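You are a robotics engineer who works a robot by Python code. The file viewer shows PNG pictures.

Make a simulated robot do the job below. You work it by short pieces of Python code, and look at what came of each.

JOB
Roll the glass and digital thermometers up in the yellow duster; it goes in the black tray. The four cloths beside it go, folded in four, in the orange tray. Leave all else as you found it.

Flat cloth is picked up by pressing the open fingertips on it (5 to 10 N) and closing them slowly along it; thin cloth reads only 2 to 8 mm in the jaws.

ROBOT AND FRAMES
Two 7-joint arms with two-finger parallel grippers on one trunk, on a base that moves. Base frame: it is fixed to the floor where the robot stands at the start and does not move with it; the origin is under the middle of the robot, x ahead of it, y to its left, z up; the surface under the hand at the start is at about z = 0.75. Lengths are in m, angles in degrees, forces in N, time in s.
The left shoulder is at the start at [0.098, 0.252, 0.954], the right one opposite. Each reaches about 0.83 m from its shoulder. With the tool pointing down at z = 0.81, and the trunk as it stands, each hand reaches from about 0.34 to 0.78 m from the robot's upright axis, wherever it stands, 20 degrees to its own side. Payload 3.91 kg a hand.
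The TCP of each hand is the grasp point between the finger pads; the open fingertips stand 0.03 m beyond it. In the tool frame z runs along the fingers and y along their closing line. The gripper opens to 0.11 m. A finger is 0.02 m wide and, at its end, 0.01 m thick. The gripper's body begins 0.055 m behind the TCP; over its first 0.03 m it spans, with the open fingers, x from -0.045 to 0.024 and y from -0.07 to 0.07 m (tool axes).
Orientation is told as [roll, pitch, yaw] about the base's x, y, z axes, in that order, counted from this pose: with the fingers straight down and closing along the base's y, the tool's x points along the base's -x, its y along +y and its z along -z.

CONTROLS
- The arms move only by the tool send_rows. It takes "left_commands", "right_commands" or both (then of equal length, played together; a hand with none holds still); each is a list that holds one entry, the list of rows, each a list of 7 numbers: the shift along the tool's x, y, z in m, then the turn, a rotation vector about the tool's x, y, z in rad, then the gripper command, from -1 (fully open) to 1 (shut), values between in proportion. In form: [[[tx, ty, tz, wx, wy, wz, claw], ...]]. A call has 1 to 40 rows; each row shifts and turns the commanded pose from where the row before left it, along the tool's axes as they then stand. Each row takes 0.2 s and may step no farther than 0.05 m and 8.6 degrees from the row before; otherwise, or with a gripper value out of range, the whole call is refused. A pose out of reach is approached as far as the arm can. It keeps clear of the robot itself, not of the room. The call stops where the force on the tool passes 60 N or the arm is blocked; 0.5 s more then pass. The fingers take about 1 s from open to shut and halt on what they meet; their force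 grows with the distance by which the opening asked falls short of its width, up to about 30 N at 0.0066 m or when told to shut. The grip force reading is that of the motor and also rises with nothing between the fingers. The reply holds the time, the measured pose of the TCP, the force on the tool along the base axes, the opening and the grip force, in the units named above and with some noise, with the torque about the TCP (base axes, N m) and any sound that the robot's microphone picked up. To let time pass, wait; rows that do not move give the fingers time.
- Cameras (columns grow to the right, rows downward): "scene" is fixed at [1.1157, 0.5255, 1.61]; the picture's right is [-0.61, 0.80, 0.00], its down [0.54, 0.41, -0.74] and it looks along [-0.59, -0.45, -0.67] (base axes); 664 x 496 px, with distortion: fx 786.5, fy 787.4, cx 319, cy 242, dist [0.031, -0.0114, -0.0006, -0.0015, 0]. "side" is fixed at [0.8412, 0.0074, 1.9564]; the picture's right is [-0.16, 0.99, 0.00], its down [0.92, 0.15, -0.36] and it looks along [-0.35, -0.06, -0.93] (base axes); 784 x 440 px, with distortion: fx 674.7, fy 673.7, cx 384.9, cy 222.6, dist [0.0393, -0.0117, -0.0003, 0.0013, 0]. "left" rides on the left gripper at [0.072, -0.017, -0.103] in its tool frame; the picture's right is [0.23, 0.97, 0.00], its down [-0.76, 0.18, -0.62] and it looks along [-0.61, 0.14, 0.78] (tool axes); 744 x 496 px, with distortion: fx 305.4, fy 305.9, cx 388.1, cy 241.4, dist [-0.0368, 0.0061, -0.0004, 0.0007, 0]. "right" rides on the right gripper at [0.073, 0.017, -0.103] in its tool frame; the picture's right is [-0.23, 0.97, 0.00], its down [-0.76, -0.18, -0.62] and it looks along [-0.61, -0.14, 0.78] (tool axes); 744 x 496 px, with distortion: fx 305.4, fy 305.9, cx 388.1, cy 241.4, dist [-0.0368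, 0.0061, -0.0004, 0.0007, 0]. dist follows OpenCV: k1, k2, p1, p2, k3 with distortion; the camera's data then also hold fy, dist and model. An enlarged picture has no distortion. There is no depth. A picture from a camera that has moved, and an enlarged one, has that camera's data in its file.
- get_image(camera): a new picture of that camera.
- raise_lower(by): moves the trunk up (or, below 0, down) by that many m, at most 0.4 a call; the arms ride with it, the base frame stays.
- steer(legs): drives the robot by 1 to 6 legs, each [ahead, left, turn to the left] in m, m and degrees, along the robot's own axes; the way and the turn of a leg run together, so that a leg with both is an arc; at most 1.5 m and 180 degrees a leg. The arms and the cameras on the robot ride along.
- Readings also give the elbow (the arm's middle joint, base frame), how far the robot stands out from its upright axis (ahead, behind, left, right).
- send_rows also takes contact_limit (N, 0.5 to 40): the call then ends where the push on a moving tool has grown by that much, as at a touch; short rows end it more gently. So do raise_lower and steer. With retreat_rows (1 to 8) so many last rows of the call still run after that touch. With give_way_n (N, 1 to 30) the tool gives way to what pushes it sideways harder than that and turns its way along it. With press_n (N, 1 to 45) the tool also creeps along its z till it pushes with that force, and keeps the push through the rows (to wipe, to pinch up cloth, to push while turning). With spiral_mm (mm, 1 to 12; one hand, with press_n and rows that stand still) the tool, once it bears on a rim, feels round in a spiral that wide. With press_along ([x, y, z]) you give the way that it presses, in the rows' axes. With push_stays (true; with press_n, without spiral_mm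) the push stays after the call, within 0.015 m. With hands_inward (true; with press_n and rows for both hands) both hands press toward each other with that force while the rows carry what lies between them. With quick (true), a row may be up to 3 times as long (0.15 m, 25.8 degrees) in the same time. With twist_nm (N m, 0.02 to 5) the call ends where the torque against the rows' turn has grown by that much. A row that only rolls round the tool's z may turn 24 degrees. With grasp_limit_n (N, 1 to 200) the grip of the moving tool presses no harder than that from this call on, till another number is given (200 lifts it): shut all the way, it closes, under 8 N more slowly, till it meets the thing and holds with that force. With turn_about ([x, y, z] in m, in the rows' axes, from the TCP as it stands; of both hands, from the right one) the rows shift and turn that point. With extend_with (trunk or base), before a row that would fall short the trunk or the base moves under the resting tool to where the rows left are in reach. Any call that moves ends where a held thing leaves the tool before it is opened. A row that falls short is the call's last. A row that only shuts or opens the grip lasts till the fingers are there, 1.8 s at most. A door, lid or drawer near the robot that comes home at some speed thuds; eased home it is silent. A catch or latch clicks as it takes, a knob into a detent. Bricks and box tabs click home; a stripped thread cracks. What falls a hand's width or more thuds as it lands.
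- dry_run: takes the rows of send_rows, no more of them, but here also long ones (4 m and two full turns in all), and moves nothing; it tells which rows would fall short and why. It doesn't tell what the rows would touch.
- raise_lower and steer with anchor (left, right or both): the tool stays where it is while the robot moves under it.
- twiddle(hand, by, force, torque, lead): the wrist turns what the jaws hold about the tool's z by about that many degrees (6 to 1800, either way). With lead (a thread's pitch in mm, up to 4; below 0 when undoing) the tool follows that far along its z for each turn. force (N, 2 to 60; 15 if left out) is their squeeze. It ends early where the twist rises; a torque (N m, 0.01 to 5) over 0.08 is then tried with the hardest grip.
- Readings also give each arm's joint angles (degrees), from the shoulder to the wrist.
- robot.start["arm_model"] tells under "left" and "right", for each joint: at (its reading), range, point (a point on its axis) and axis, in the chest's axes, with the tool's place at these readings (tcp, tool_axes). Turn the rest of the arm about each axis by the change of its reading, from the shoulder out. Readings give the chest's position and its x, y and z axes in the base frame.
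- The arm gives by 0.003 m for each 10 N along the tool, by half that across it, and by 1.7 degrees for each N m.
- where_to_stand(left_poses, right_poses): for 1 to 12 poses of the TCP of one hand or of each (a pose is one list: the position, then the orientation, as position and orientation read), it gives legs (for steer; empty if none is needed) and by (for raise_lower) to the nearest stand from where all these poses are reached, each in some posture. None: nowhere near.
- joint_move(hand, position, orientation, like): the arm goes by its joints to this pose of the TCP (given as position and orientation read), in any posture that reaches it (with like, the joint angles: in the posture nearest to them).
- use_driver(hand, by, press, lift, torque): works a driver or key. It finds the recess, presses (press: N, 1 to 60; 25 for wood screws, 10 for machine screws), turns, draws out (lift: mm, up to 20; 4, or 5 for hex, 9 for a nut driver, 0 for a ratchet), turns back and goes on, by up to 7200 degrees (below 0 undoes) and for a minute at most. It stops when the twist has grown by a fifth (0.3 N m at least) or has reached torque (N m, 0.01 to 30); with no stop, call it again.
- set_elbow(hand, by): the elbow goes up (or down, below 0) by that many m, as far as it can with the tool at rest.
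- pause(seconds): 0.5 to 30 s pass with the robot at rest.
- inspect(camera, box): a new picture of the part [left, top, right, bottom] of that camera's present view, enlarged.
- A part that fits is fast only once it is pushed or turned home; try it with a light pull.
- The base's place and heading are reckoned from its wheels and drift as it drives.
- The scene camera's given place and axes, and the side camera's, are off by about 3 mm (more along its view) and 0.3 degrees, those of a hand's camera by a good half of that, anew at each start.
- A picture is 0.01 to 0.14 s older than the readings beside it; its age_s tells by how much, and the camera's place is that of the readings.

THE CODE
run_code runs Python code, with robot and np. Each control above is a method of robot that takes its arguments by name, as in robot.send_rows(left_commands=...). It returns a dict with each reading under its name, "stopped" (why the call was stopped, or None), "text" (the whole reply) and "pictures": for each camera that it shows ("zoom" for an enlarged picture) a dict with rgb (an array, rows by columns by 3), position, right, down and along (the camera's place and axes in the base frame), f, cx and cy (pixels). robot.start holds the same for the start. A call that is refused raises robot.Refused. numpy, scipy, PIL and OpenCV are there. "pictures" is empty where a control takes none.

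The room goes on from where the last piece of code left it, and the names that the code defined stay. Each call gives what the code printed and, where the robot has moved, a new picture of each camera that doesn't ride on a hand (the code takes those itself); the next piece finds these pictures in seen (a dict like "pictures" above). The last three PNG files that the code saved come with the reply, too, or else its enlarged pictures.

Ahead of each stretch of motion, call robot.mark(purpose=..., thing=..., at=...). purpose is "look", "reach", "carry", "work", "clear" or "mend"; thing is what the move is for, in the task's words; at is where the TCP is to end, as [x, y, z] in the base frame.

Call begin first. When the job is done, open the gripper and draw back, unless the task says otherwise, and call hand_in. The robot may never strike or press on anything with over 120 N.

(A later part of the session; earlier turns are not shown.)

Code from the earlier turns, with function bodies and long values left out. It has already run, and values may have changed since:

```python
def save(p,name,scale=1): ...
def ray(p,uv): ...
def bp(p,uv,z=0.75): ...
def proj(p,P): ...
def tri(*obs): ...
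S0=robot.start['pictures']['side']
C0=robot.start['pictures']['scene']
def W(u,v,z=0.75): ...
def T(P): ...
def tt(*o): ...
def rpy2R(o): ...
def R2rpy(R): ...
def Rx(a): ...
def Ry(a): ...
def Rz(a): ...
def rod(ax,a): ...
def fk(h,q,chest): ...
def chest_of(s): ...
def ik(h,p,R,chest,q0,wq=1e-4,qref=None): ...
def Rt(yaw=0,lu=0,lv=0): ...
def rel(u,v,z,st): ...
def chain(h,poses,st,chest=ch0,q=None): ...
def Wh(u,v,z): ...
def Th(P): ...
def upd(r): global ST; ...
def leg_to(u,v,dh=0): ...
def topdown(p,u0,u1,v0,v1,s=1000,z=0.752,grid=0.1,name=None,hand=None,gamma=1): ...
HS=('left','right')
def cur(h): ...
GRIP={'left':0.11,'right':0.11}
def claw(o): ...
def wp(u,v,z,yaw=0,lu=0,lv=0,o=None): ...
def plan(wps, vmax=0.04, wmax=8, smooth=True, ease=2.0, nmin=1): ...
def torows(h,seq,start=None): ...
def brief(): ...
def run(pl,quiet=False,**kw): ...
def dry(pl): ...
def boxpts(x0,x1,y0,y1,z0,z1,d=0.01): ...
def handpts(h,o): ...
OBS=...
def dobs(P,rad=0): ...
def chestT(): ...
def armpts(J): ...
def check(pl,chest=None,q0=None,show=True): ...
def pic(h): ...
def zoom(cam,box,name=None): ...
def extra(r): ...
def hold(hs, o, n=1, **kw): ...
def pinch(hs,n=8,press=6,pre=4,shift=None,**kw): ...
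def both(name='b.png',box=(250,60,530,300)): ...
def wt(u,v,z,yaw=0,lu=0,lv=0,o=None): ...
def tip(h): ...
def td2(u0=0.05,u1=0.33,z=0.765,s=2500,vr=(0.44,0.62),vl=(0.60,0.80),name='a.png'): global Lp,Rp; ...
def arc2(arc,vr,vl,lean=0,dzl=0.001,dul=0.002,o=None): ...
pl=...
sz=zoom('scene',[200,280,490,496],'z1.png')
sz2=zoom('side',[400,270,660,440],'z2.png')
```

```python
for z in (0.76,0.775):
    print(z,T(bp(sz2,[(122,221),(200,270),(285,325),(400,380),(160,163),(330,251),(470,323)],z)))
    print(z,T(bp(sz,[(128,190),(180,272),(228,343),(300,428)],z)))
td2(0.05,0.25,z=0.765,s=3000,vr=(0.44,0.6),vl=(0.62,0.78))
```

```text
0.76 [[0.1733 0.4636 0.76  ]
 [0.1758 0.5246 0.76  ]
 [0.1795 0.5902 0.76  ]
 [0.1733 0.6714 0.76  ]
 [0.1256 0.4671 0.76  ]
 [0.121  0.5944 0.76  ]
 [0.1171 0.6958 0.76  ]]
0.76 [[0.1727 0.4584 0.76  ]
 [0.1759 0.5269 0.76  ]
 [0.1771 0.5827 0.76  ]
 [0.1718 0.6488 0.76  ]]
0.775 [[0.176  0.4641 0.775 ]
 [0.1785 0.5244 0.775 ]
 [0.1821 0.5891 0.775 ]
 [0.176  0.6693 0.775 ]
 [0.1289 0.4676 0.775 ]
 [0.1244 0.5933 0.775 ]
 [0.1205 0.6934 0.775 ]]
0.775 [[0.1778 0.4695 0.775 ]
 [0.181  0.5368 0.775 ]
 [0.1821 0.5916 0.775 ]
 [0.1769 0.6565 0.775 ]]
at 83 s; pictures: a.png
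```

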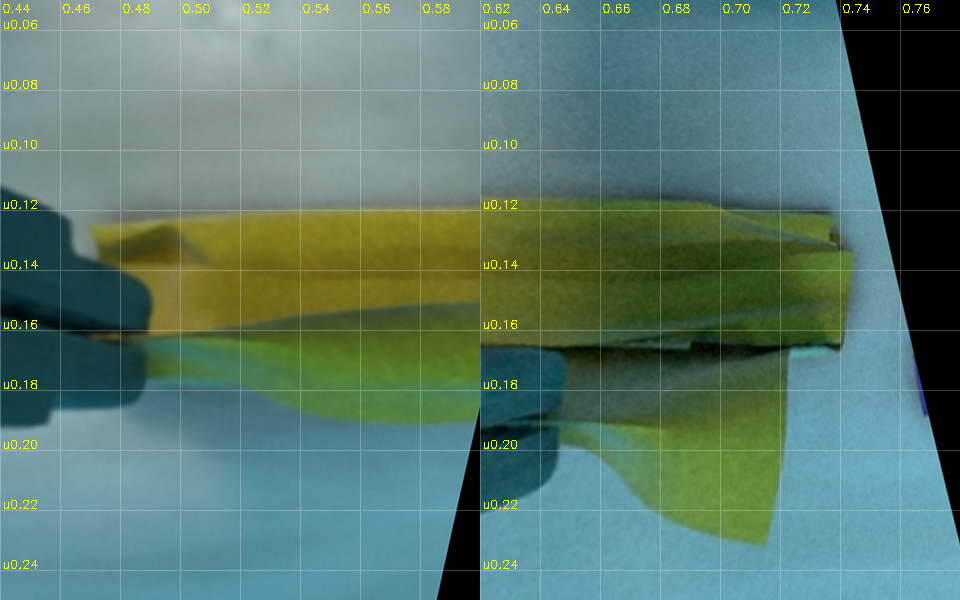

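```python
pl=plan(arc2([(0.138,0.835,-12),(0.112,0.812,-12),(0.075,0.812,-12),(0.040,0.818,-12)],0.524,0.6875,0,dul=-0.001),vmax=0.011,wmax=5)
check(pl);run(pl)
both(box=(200,0,580,320))
sz=zoom('scene',[200,280,490,496],'z1.png')
sz2=zoom('side',[400,270,660,440],'z2.png')
```

```text
right hand {} arm {} zmin 0.810 ikerr 0.0000 qmin [ 149.   26. -101.  103.  -85.   81.  -14.] qmax [153.  29. -98. 128. -80.  85.   8.]
left hand {} arm {} zmin 0.811 ikerr 0.0000 qmin [146.  26. -97. 103.  93. -88. -13.] qmax [149.  29. -94. 128.  98. -84.   9.]
hand-hand 0.023
rows 15 t 86.2
L uvz [0.0332 0.6882 0.8486] rpy [ 11.7   0.  -90.2] F [0.7, 0.1, -0.5] open 0.0017 grip 20.6 q [149  29 -95 128  96 -85   8] elb [0.   1.   1.06]
R uvz [0.0348 0.5246 0.8466] rpy [ 12.3  -0.3 -90.1] F [0.5, 0.4, 0.0] open 0.002 grip 9.5 q [152  29 -98 128 -83  82   8] elb [-0.    0.22  1.08]
at 86 s; pictures: scene, side, b.png, z1.png, z2.png
```

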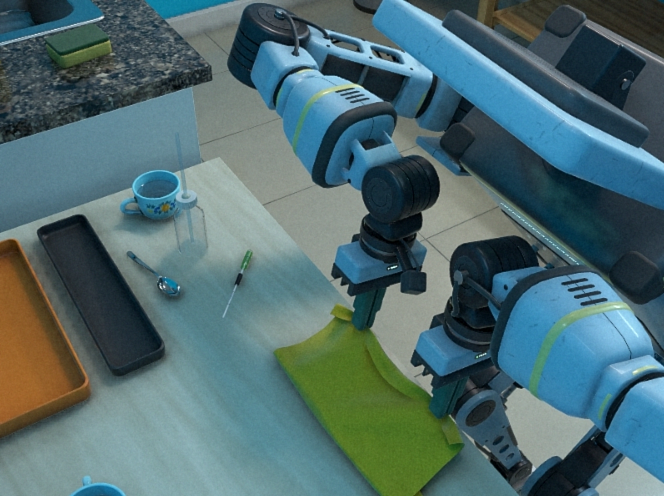

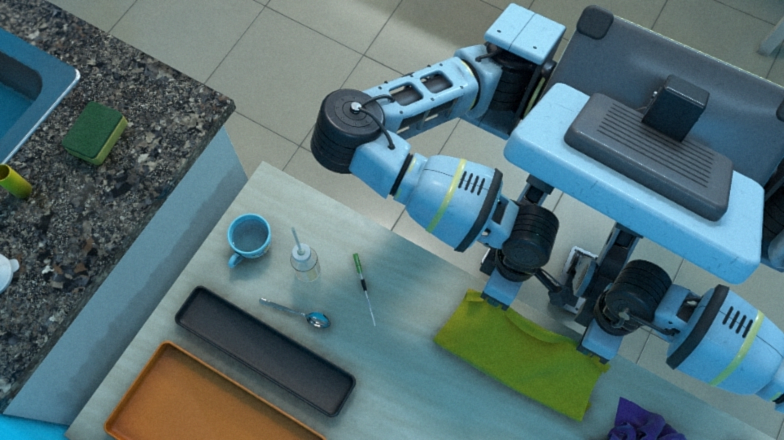

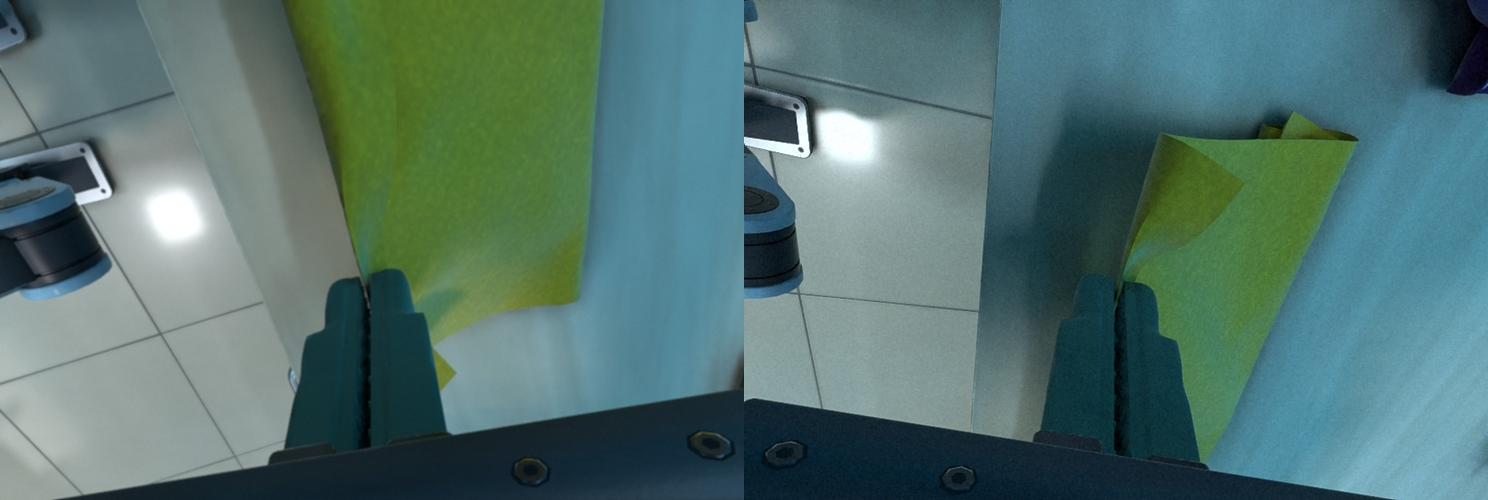

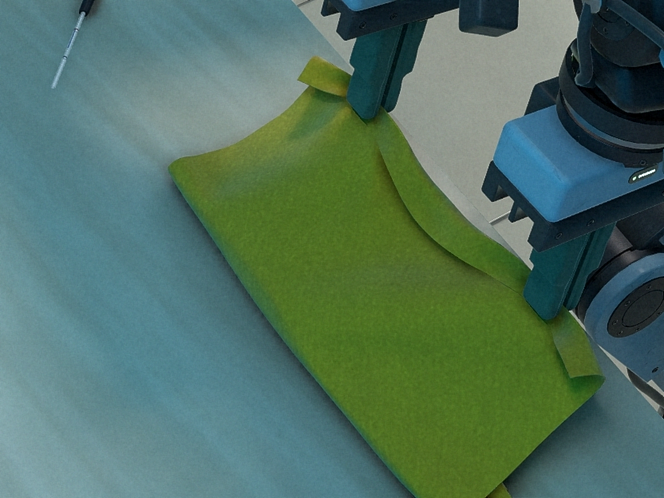

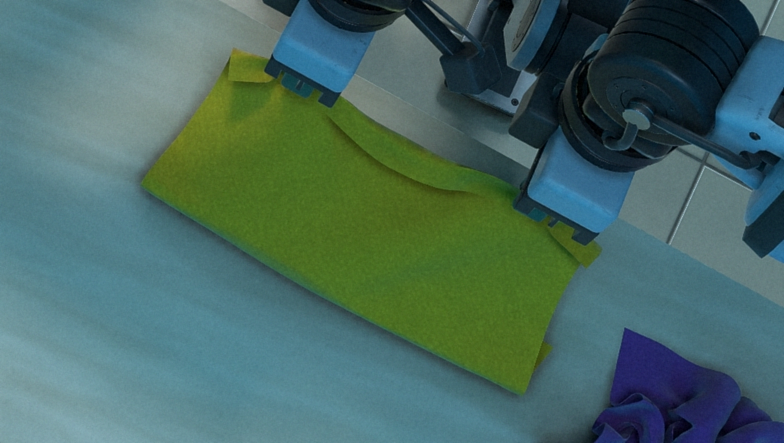

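```python
td2(0.0,0.2,z=0.762,s=3000,vr=(0.44,0.6),vl=(0.62,0.78))
zl=zoom('left',[390,30,540,130],'z1.png')
topdown(sz2,0.0,0.2,0.44,0.8,s=2500,grid=0.02,z=0.765,name='b.png')
```

```text
at 86 s; pictures: a.png, z1.png, b.png
```

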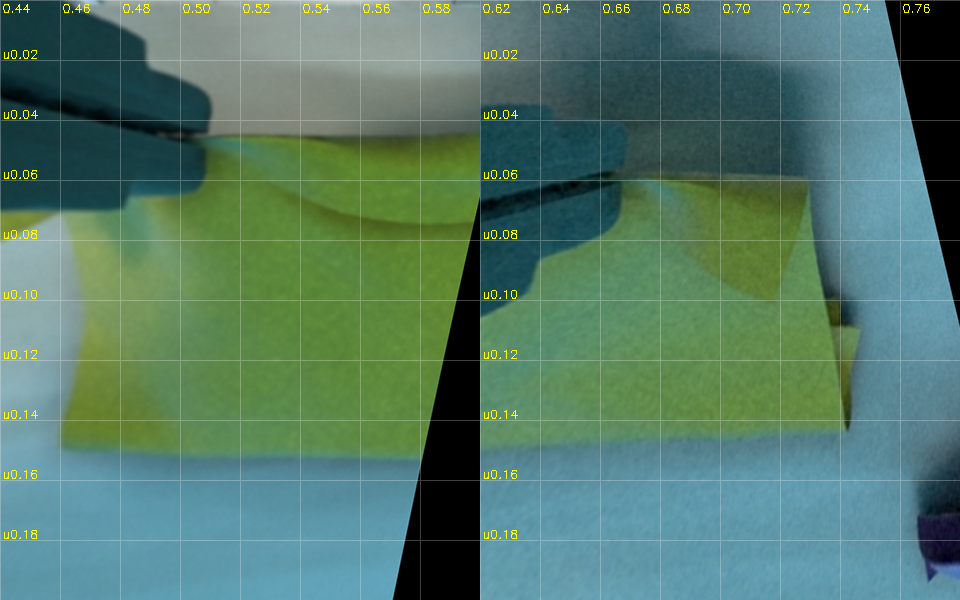

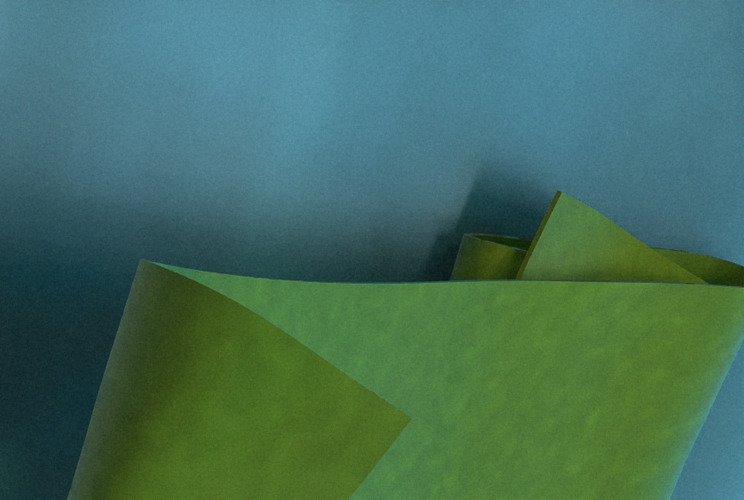

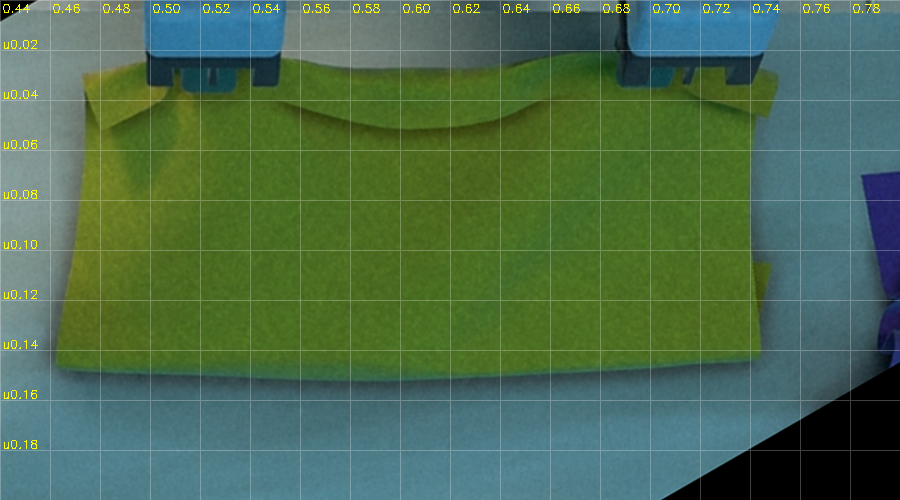

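```python
pl=plan(arc2([(0.036,0.795,-20),(0.040,0.766,-28)],0.524,0.6875,0,dul=-0.001),vmax=0.011,wmax=5)
check(pl);dry(pl);run(pl,quiet=True)
robot.mark(purpose='clear',thing='yellow duster',at=list(Wh(0.03,0.524,0.83)))
run(plan(arc2([(0.036,0.769,-28,0.022)],0.524,0.6875,0,dul=-0.001),nmin=3,ease=0),quiet=True)
robot.mark(purpose='reach',thing='bundle in the yellow duster',at=list(Wh(0.122,0.53,0.79)))
pl=plan({'right':[wt(0.028,0.524,0.79,-90,-22,0,0.03),wt(0.07,0.524,0.82,-90,-10,0,0.06),wt(0.122,0.524,0.81,-90,0,0,0.075)],
         'left':[wt(0.027,0.6875,0.791,-90,-22,0,0.03),wt(0.07,0.686,0.82,-90,-10,0,0.06),wt(0.12,0.684,0.811,-90,0,0,0.075)]},vmax=0.02,wmax=6)
check(pl);run(pl)
td2(0.0,0.2,z=0.762,s=3000,vr=(0.44,0.6),vl=(0.62,0.78))
sz=zoom('scene',[230,270,500,496],'z1.png')
both(box=(200,0,580,320))
```

```text
right hand {} arm {} zmin 0.761 ikerr 0.0000 qmin [ 149.   25. -107.  129. -109.   81.    9.] qmax [153.  29. -99. 140. -84.  82.  27.]
left hand {} arm {} zmin 0.762 ikerr 0.0000 qmin [ 146.   25. -104.  129.   70.  -86.    9.] qmax [149.  29. -95. 140.  95. -84.  27.]
hand-hand 0.023
dry 8 every row is in reach
right hand {} arm {} zmin 0.764 ikerr 0.0000 qmin [ 145.   25. -106.  103. -106.   81.  -15.] qmax [152.  29. -98. 140. -75.  86.  27.]
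left hand {} arm {} zmin 0.766 ikerr 0.0000 qmin [ 143.   25. -103.  103.   74.  -88.  -13.] qmax [149.  29. -95. 140. 103. -84.  26.]
hand-hand 0.020
rows 9 t 91.6
L uvz [0.1195 0.6834 0.8409] rpy [  0.4   0.  -89.6] F [0.1, 0.2, 0.1] open 0.0739 grip 0.1 q [144  25 -96 103 103 -87 -13] elb [0.02 0.98 1.04]
R uvz [0.1217 0.5237 0.8395] rpy [ -0.2   0.1 -89.7] F [0.2, -0.2, -0.1] open 0.0742 grip 0.1 q [146  26 -99 103 -75  85 -15] elb [0.01 0.23 1.05]
at 92 s; pictures: scene, side, a.png, z1.png, b.png
```

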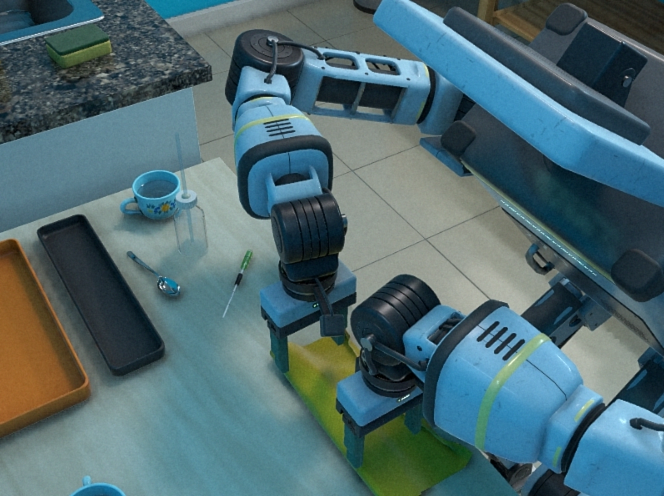

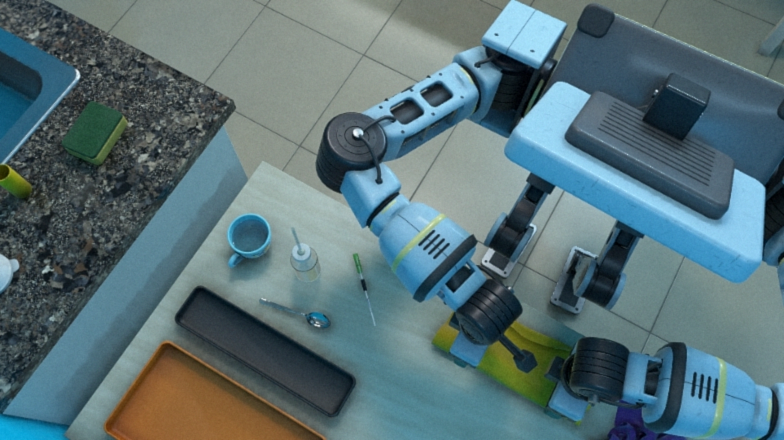

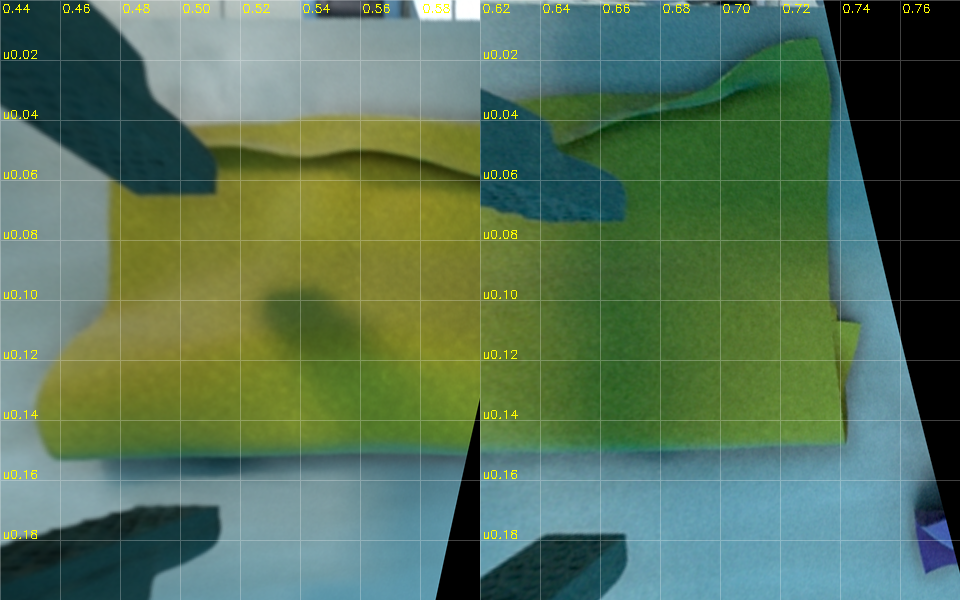

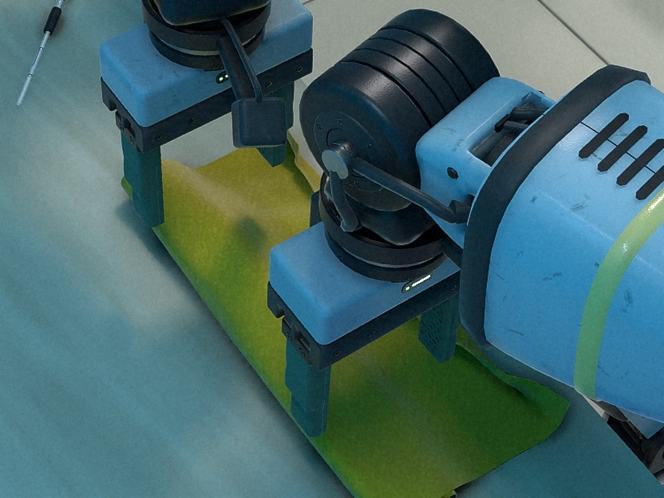

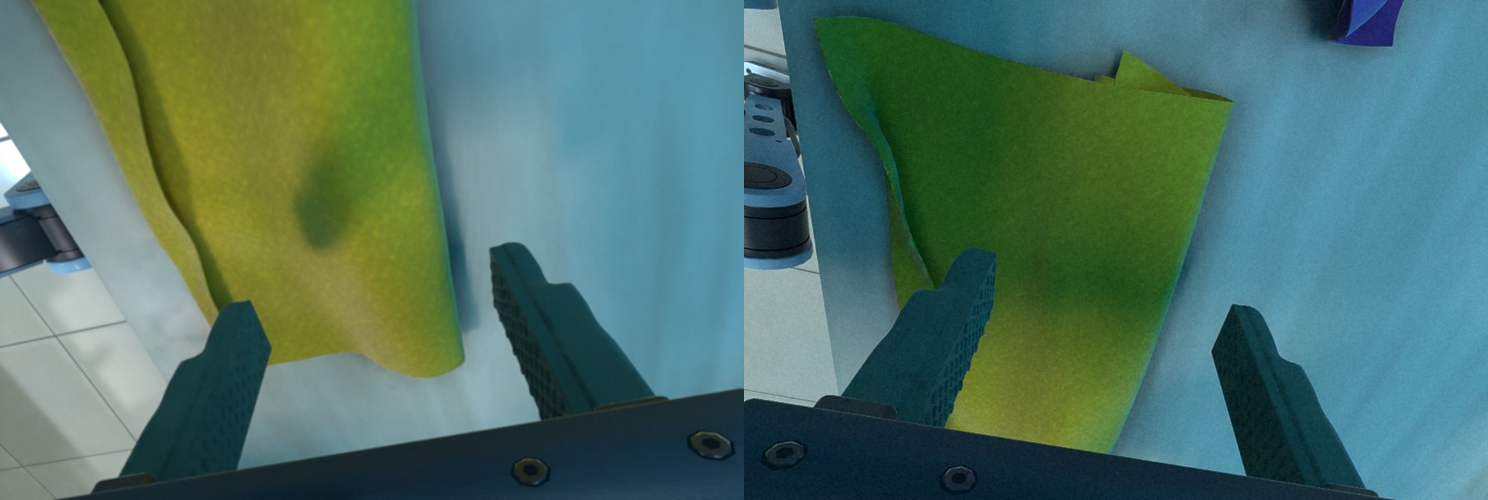

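```python
run(plan({'right':[wt(0.124,0.526,0.785,-90,0,0,0.072),wt(0.124,0.526,0.7585,-90,0,0,0.07)],'left':[wt(0.122,0.686,0.786,-90,0,0,0.072),wt(0.122,0.686,0.7595,-90,0,0,0.07)]},vmax=0.014))
hold(HS,0.0,1,grasp_limit_n=6);brief()
both(box=(230,20,550,280))
sz=zoom('scene',[230,270,500,496],'z1.png')
```

```text
rows 6 t 93.1
L uvz [0.1218 0.686  0.7887] rpy [ -0.3  -0.1 -90.1] F [0.1, 0.3, 0.0] open 0.0708 grip 0.0 q [ 140   26 -100  104   99  -83  -13] elb [0.03 0.98 1.01]
R uvz [0.1246 0.5255 0.7883] rpy [ -0.1   0.1 -90.2] F [0.1, 0.1, -0.1] open 0.0711 grip 0.0 q [ 142   26 -104  104  -79   80  -14] elb [0.02 0.24 1.03]
L uvz [0.1222 0.6862 0.7893] rpy [ -0.5  -0.1 -90.2] F [-0.6, 1.1, 0.2] open 0.0196 grip 6.6 q [ 139   26 -100  104   99  -83  -13] elb [0.03 0.98 1.01]
R uvz [0.125  0.5255 0.7888] rpy [  0.    0.1 -90.4] F [0.8, -0.4, 1.7] open 0.0386 grip 9.3 q [ 142   26 -104  104  -79   80  -14] elb [0.02 0.24 1.03]
at 97 s; pictures: scene, side, b.png, z1.png
```

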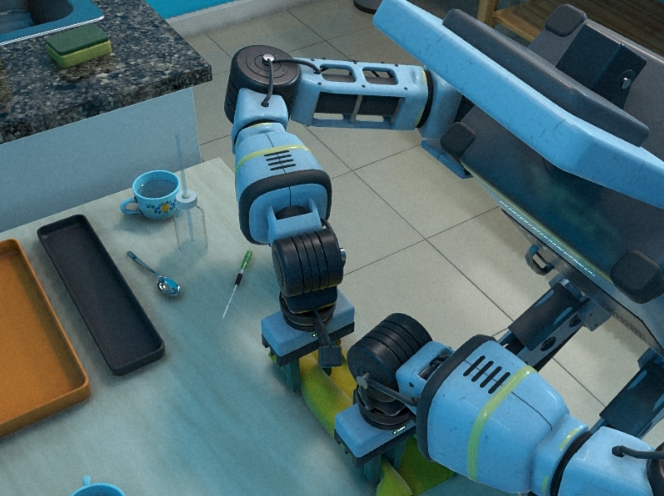

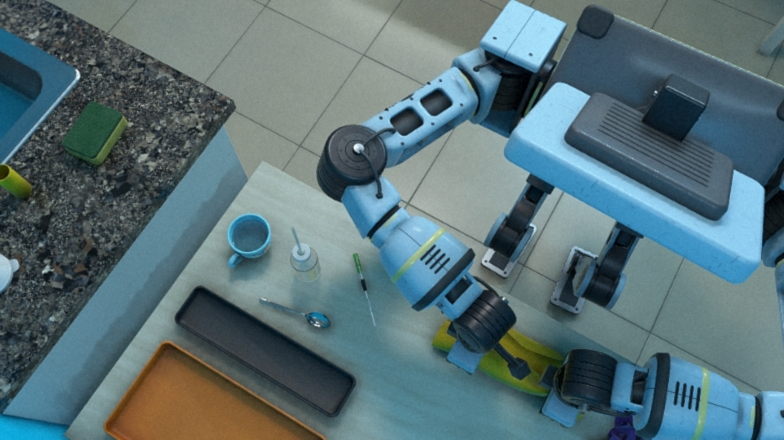

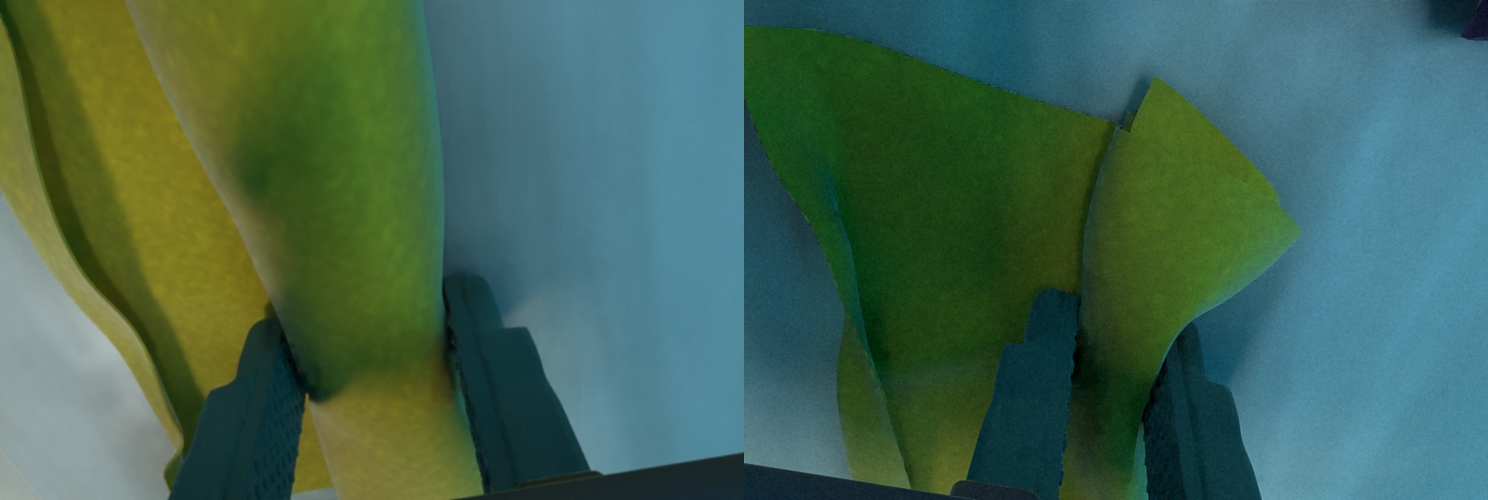

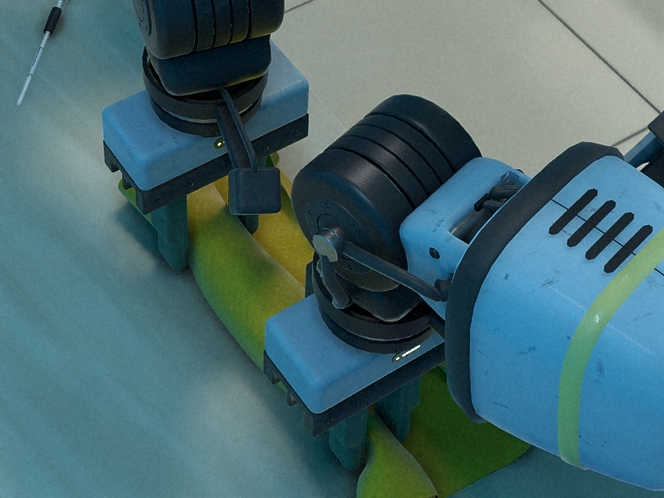

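```python
print('sponge',tt((S0,(95,128)),(C0,(76,38))))
OBS['sponge']=(0.13,-0.17,0.055,0.94)
robot.mark(purpose='carry',thing='rolled yellow duster',at=list(Wh(0.308,0.135,0.795)))
pl=plan({'right':[wt(0.130,0.5255,0.80,-90),wt(0.18,0.5255,0.865,-90),wt(0.25,0.5255,0.89,-90)],'left':[wt(0.128,0.686,0.801,-90),wt(0.178,0.686,0.866,-90),wt(0.248,0.686,0.891,-90)]},vmax=0.018)
qq=check(pl);dry(pl)
ch=chestT()
for (du,dv) in [(0.03,-0.15),(0.045,-0.22),(0.06,-0.30)]:
    c2_=(ch[0]+[du,dv,0],ch[1]);print(du,dv)
    check({h:[(pl[h][-1][0]+[du,dv,0],pl[h][-1][1],0.04)] for h in HS},chest=c2_,q0=qq)
seq=[(0.31,0.89),(0.33,0.86),(0.345,0.83),(0.33,0.80),(0.308,0.78),(0.308,0.762)]
check({'right':[wt(u,0.135+(0.09 if i==0 else 0),z,-90,o=0.04) for i,(u,z) in enumerate(seq)],'left':[wt(u,0.295+(0.09 if i==0 else 0),z,-90,o=0.02) for i,(u,z) in enumerate(seq)]},chest=c2_,q0=qq)
```

```text
sponge (array([ 0.1553, -0.1952,  0.947 ]), [0.0043, 0.0043])
right hand {} arm {'straw': 0.072} zmin 0.763 ikerr 0.0000 qmin [ 143.   12. -103.   62.  -79.   80.  -41.] qmax [149.  26. -98. 104. -70.  96. -14.]
left hand {} arm {} zmin 0.764 ikerr 0.0000 qmin [140.  12. -99.  62. 100. -98. -40.] qmax [147.  26. -94. 104. 107. -84. -13.]
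hand-hand 0.021
dry 14 every row is in reach
0.03 -0.15
left hand {} arm {} zmin 0.891 ikerr 0.0000 qmin [147.  12. -94.  62. 106. -98. -40.] qmax [147.  12. -94.  62. 106. -98. -40.]
right hand {} arm {'straw': 0.055} zmin 0.890 ikerr 0.0000 qmin [148.  12. -98.  62. -71.  96. -41.] qmax [148.  12. -98.  62. -71.  96. -41.]
hand-hand 0.021
0.045 -0.22
left hand {} arm {} zmin 0.891 ikerr 0.0000 qmin [147.  12. -94.  62. 106. -98. -40.] qmax [147.  12. -94.  62. 106. -98. -40.]
right hand {} arm {'straw': 0.058} zmin 0.890 ikerr 0.0000 qmin [148.  12. -98.  62. -71.  96. -41.] qmax [148.  12. -98.  62. -71.  96. -41.]
hand-hand 0.021
0.06 -0.3
left hand {} arm {} zmin 0.891 ikerr 0.0000 qmin [147.  12. -94.  62. 106. -98. -40.] qmax [147.  12. -94.  62. 106. -98. -40.]
right hand {} arm {'counter': 0.066} zmin 0.890 ikerr 0.0000 qmin [148.  12. -98.  62. -71.  96. -41.] qmax [148.  12. -98.  62. -71.  96. -41.]
hand-hand 0.021
right hand {} arm {'sponge': 0.024, 'counter': 0.03} zmin 0.762 ikerr 0.0000 qmin [ 139.   12. -103.   62.  -79.   84.  -51.] qmax [148.  28. -98.  77. -71.  96. -41.]
left hand {} arm {} zmin 0.762 ikerr 0.0000 qmin [136. -10. -99.  30. 101. -98. -49.] qmax [147.  12. -94.  61. 106. -87. -35.]
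hand-hand 0.021
at 97 s; pictures: scene, side
```

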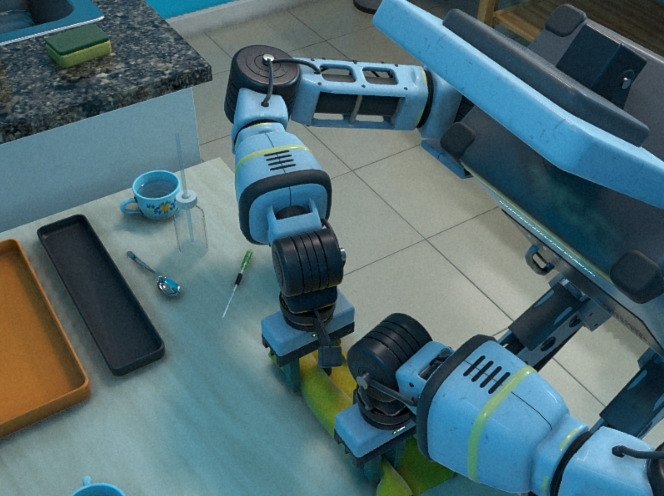

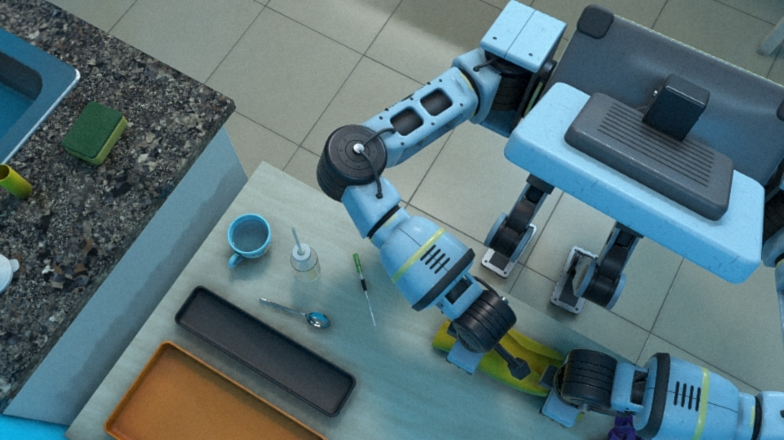

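```python
OBS['sponge']=(0.155,-0.195,0.055,0.947)
run(pl)
both(box=(230,20,550,280))
sz=zoom('scene',[130,230,430,496],'z1.png')
```

```text
>> stopped in row 5 (right hand): the held thing left the tool; the commanded pose is now the measured one []
rows 14 t 98.8
L uvz [0.1322 0.6864 0.8424] rpy [  0.2  -0.1 -90.1] F [-0.1, 0.3, 0.0] open 0.0 grip 0.0 q [143  25 -95 101 103 -88 -16] elb [0.02 0.98 1.03]
R uvz [0.1333 0.5259 0.8411] rpy [  0.3  -0.3 -89.9] F [0.1, 0.1, -0.1] open 0.0258 grip 0.1 q [ 146   25 -100  101  -75   86  -17] elb [0.02 0.24 1.05]
at 100 s; pictures: scene, side, b.png, z1.png
```

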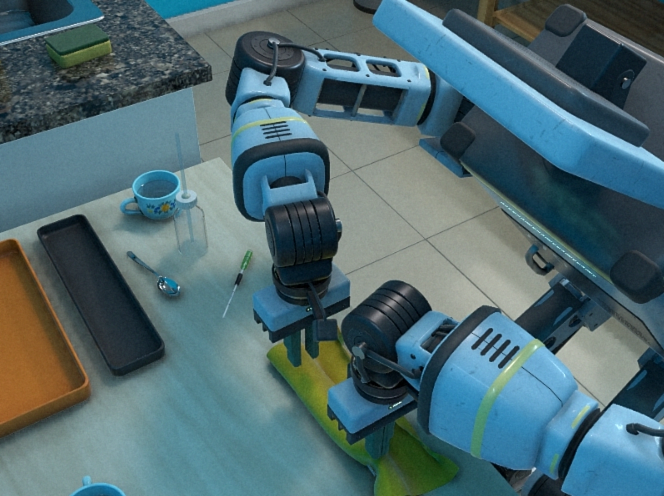

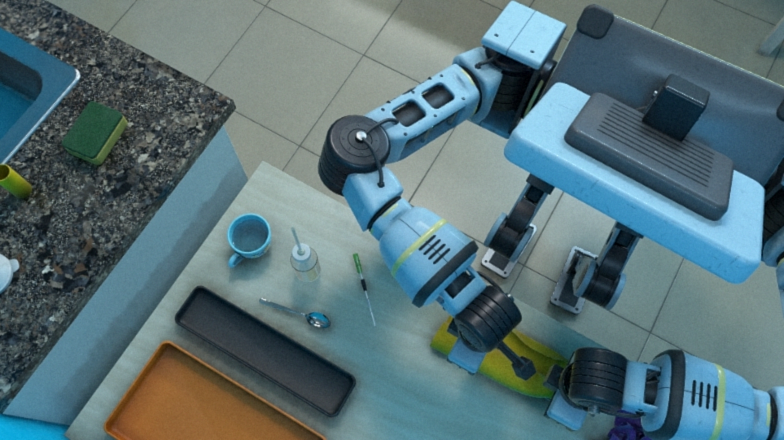

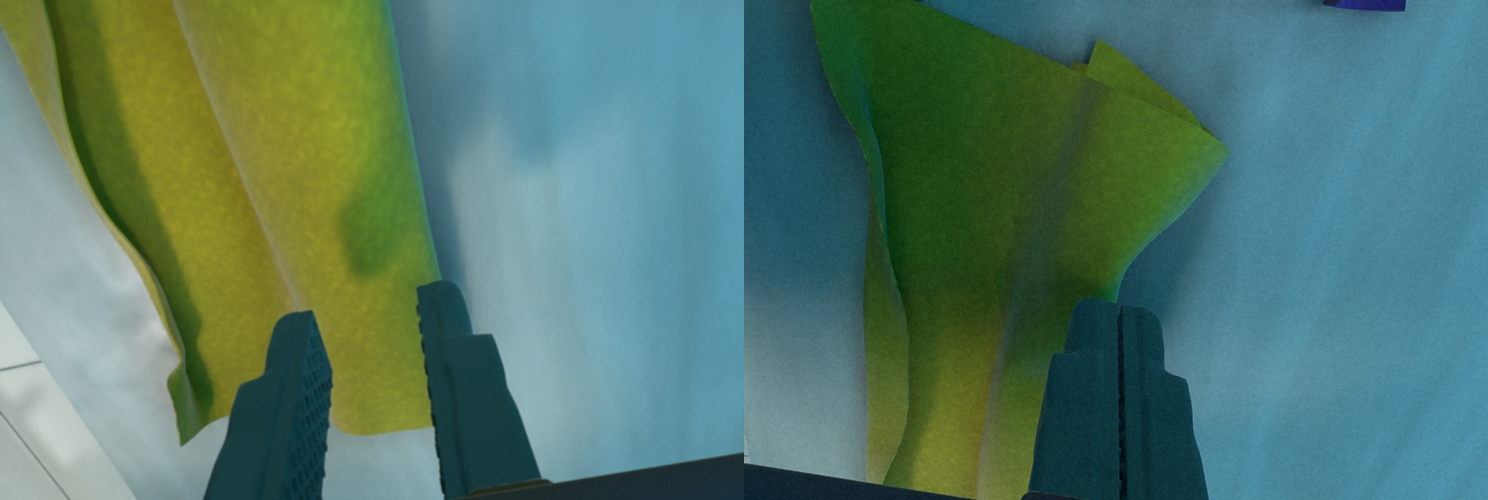

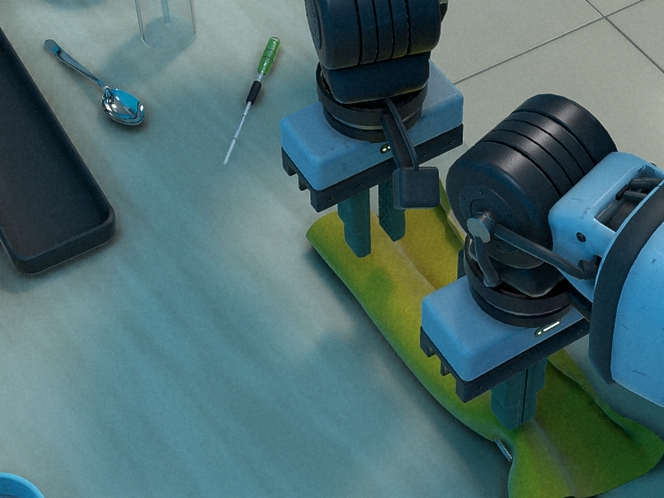

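```python
GRIP['right']=0.0258;GRIP['left']=0.0
sz=zoom('scene',[310,405,420,490],'z1.png')
sz2=zoom('side',[490,340,610,430],'z2.png')
td2(0.0,0.2,z=0.762,s=3000,vr=(0.44,0.6),vl=(0.62,0.78))
```

```text
at 101 s; pictures: z1.png, z2.png, a.png
```

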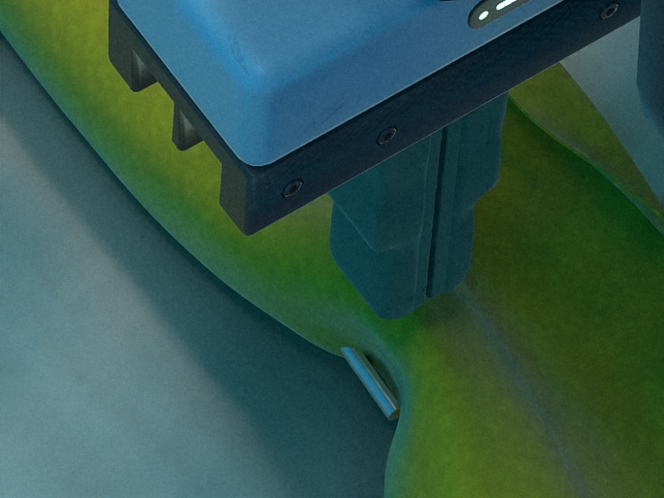

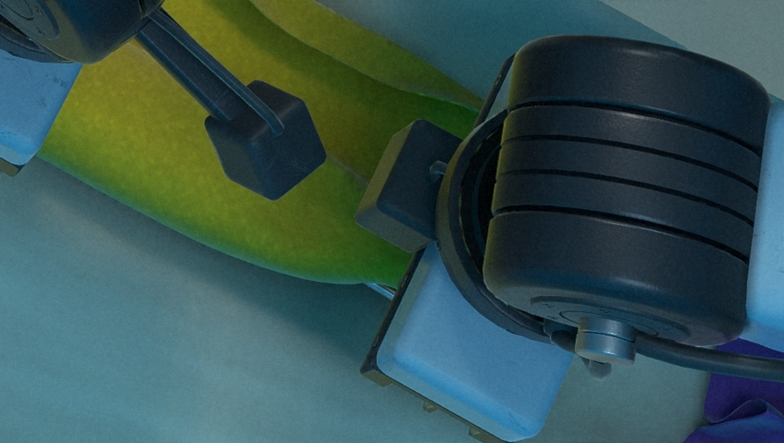

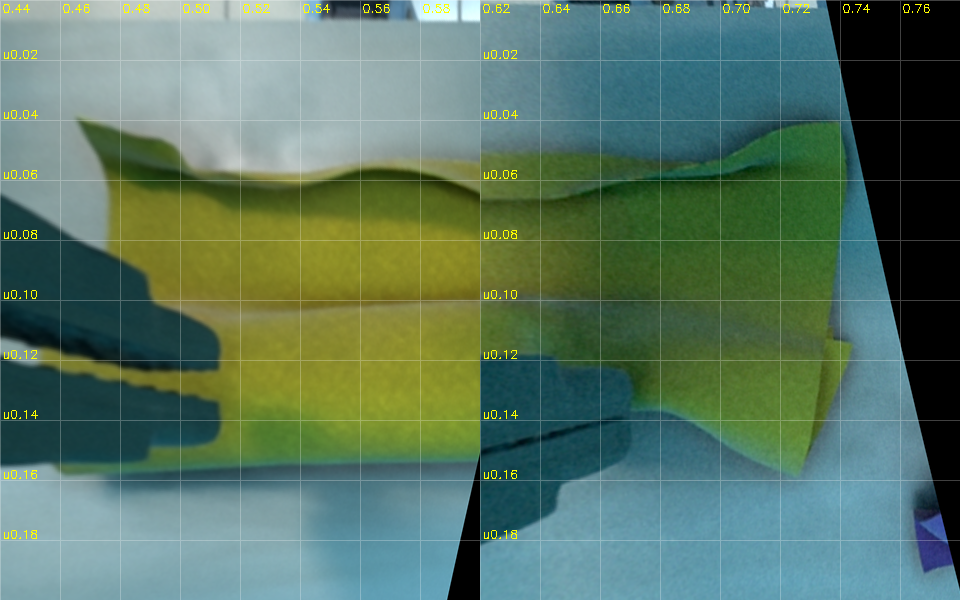

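```python
X,e=tri((sz,(346,350)),(sz2,(368,284)));print('entry',T(X),e)
for z in (0.76,0.765,0.77): print(z,T(bp(sz,[(346,350),(396,417)],z)),T(bp(sz2,[(368,284),(392,298)],z)))
r=upd(robot.pause(seconds=0.5)) if False else None
brief()
```

```text
entry [0.137  0.6751 0.7698] [0.0004, 0.0004]
0.76 [[0.1328 0.6704 0.76  ]
 [0.1329 0.6887 0.76  ]] [[0.1353 0.6764 0.76  ]
 [0.1354 0.6857 0.76  ]]
0.765 [[0.1348 0.6728 0.765 ]
 [0.1349 0.691  0.765 ]] [[0.1363 0.6757 0.765 ]
 [0.1365 0.685  0.765 ]]
0.77 [[0.1367 0.6753 0.77  ]
 [0.1368 0.6933 0.77  ]] [[0.1374 0.675  0.77  ]
 [0.1375 0.6842 0.77  ]]
L uvz [0.1322 0.6864 0.8424] rpy [  0.2  -0.1 -90.1] F [-0.1, 0.3, 0.0] open 0.0 grip 0.0 q [143  25 -95 101 103 -88 -16] elb [0.02 0.98 1.03]
R uvz [0.1333 0.5259 0.8411] rpy [  0.3  -0.3 -89.9] F [0.1, 0.1, -0.1] open 0.0258 grip 0.1 q [ 146   25 -100  101  -75   86  -17] elb [0.02 0.24 1.05]
at 101 s; pictures: none, as the robot has not moved
```

```python
robot.mark(purpose='mend',thing='probe tip of the digital thermometer',at=list(Wh(0.14,0.708,0.79)))
GRIP['right']=0.0
pl=plan({'right':[wt(0.10,0.512,0.80,-90,0,0,0.0),wt(0.08,0.505,0.766,-90)],'left':[wt(0.16,0.70,0.80,-90,0,0,0.0),wt(0.174,0.709,0.768,-90)]},vmax=0.015)
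check(pl);run(pl)
Lp=pic('left')
zl=zoom('left',[270,90,450,260],'z1.png')
topdown(Lp,0.08,0.2,0.62,0.76,s=5000,grid=0.01,z=0.765,name='a.png',gamma=0.7)
sz=zoom('scene',[290,405,420,496],'z2.png')
```

```text
right hand {} arm {'straw': 0.08} zmin 0.766 ikerr 0.0000 qmin [ 144.   26. -102.  102.  -79.   81.  -16.] qmax [ 147.   31. -100.  115.  -75.   85.   -8.]
left hand {} arm {} zmin 0.768 ikerr 0.0000 qmin [138.  25. -98.  94.  99. -89. -23.] qmax [143.  26. -95. 100. 103. -86. -16.]
hand-hand 0.023
rows 8 t 103.0
L uvz [0.1742 0.7084 0.7982] rpy [  0.2  -0.2 -90.1] F [0.0, 0.3, 0.0] open 0.0 grip 0.0 q [138  26 -97  94  98 -86 -23] elb [0.03 0.98 1.  ]
R uvz [0.0801 0.5049 0.7959] rpy [  0.    0.  -89.9] F [0.1, 0.0, 0.2] open 0.0 grip 23.2 q [ 143   31 -102  115  -80   81   -8] elb [0.01 0.21 1.03]
at 103 s; pictures: scene, side, z1.png, a.png, z2.png
```

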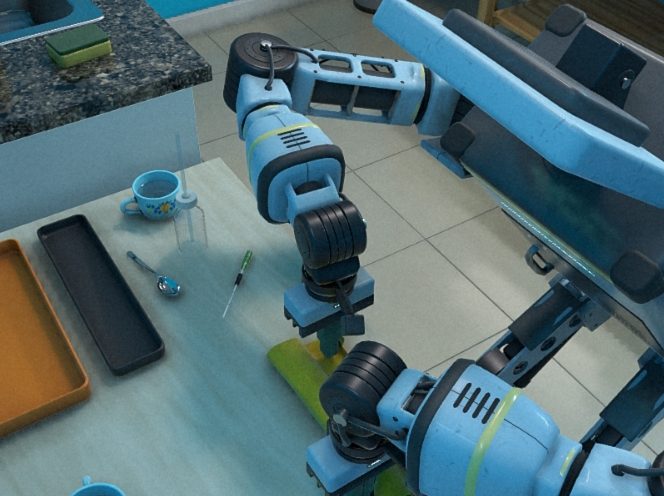

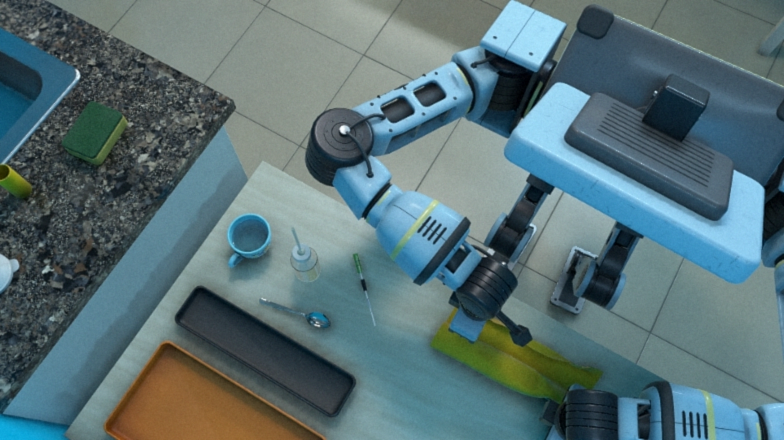

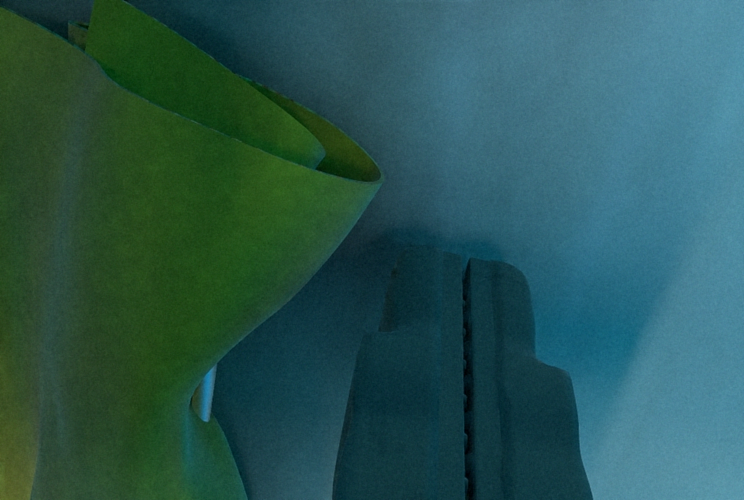

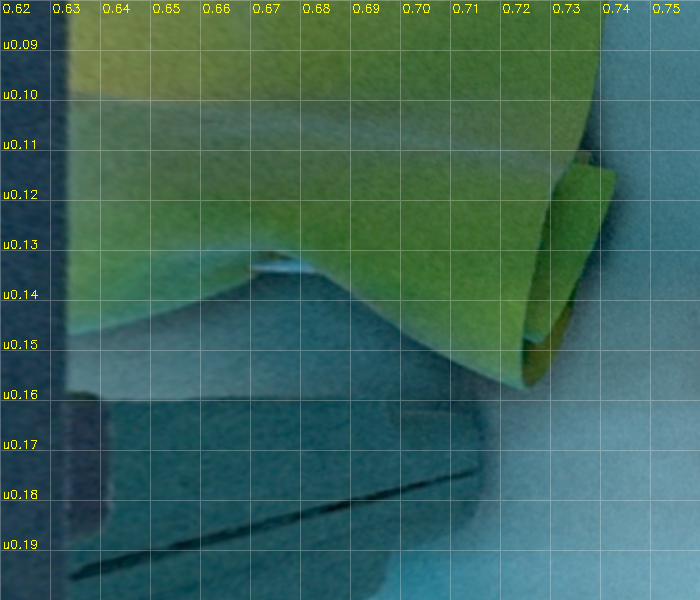

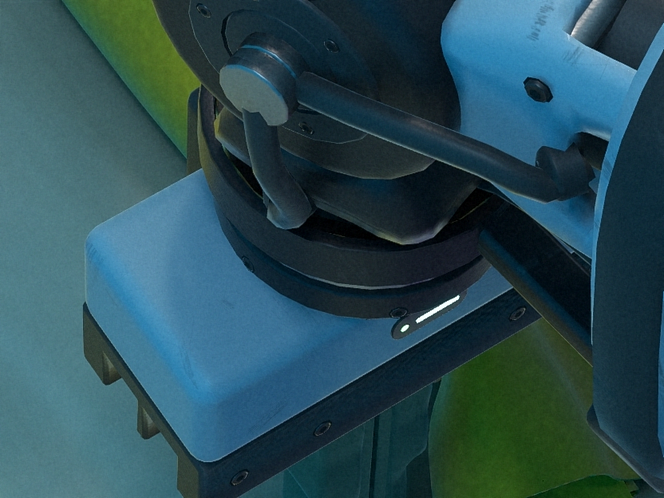

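```python
run(plan({'right':[wt(0.08,0.505,0.7555,-90)],'left':[wt(0.166,0.706,0.760,-90)]},vmax=0.004,ease=1))
run(plan({'left':[wt(0.15,0.704,0.7597,-90),wt(0.1375,0.702,0.7597,-90),wt(0.1375,0.688,0.7597,-90),wt(0.1375,0.673,0.7597,-90)]},vmax=0.005,ease=1),contact_limit=5)
zl=zoom('left',[270,90,450,260],'z1.png')
sz=zoom('scene',[240,310,340,410],'z2.png')
```

```text
rows 4 t 104.1
L uvz [0.1663 0.7061 0.7895] rpy [ -0.2   0.1 -90.1] F [0.1, 0.4, 0.0] open 0.0 grip 0.1 q [138  26 -99  95  98 -85 -22] elb [0.03 0.98 1.  ]
R uvz [0.0807 0.5048 0.7859] rpy [  0.    0.  -89.9] F [0.1, 0.1, -0.1] open 0.0 grip 23.0 q [ 143   31 -103  116  -80   80   -8] elb [0.01 0.21 1.03]
rows 13 t 107.2
L uvz [0.1374 0.6734 0.7896] rpy [ -0.3   0.1 -90.1] F [0.2, 0.6, 0.0] open 0.0 grip 0.0 q [138  23 -98  99  99 -84 -15] elb [0.03 0.96 1.01]
R uvz [0.0807 0.5049 0.786 ] rpy [  0.    0.  -89.9] F [0.0, 0.0, 0.0] open 0.0 grip 23.4 q [ 143   31 -103  116  -80   80   -8] elb [0.01 0.21 1.03]
at 107 s; pictures: scene, side, z1.png, z2.png
```

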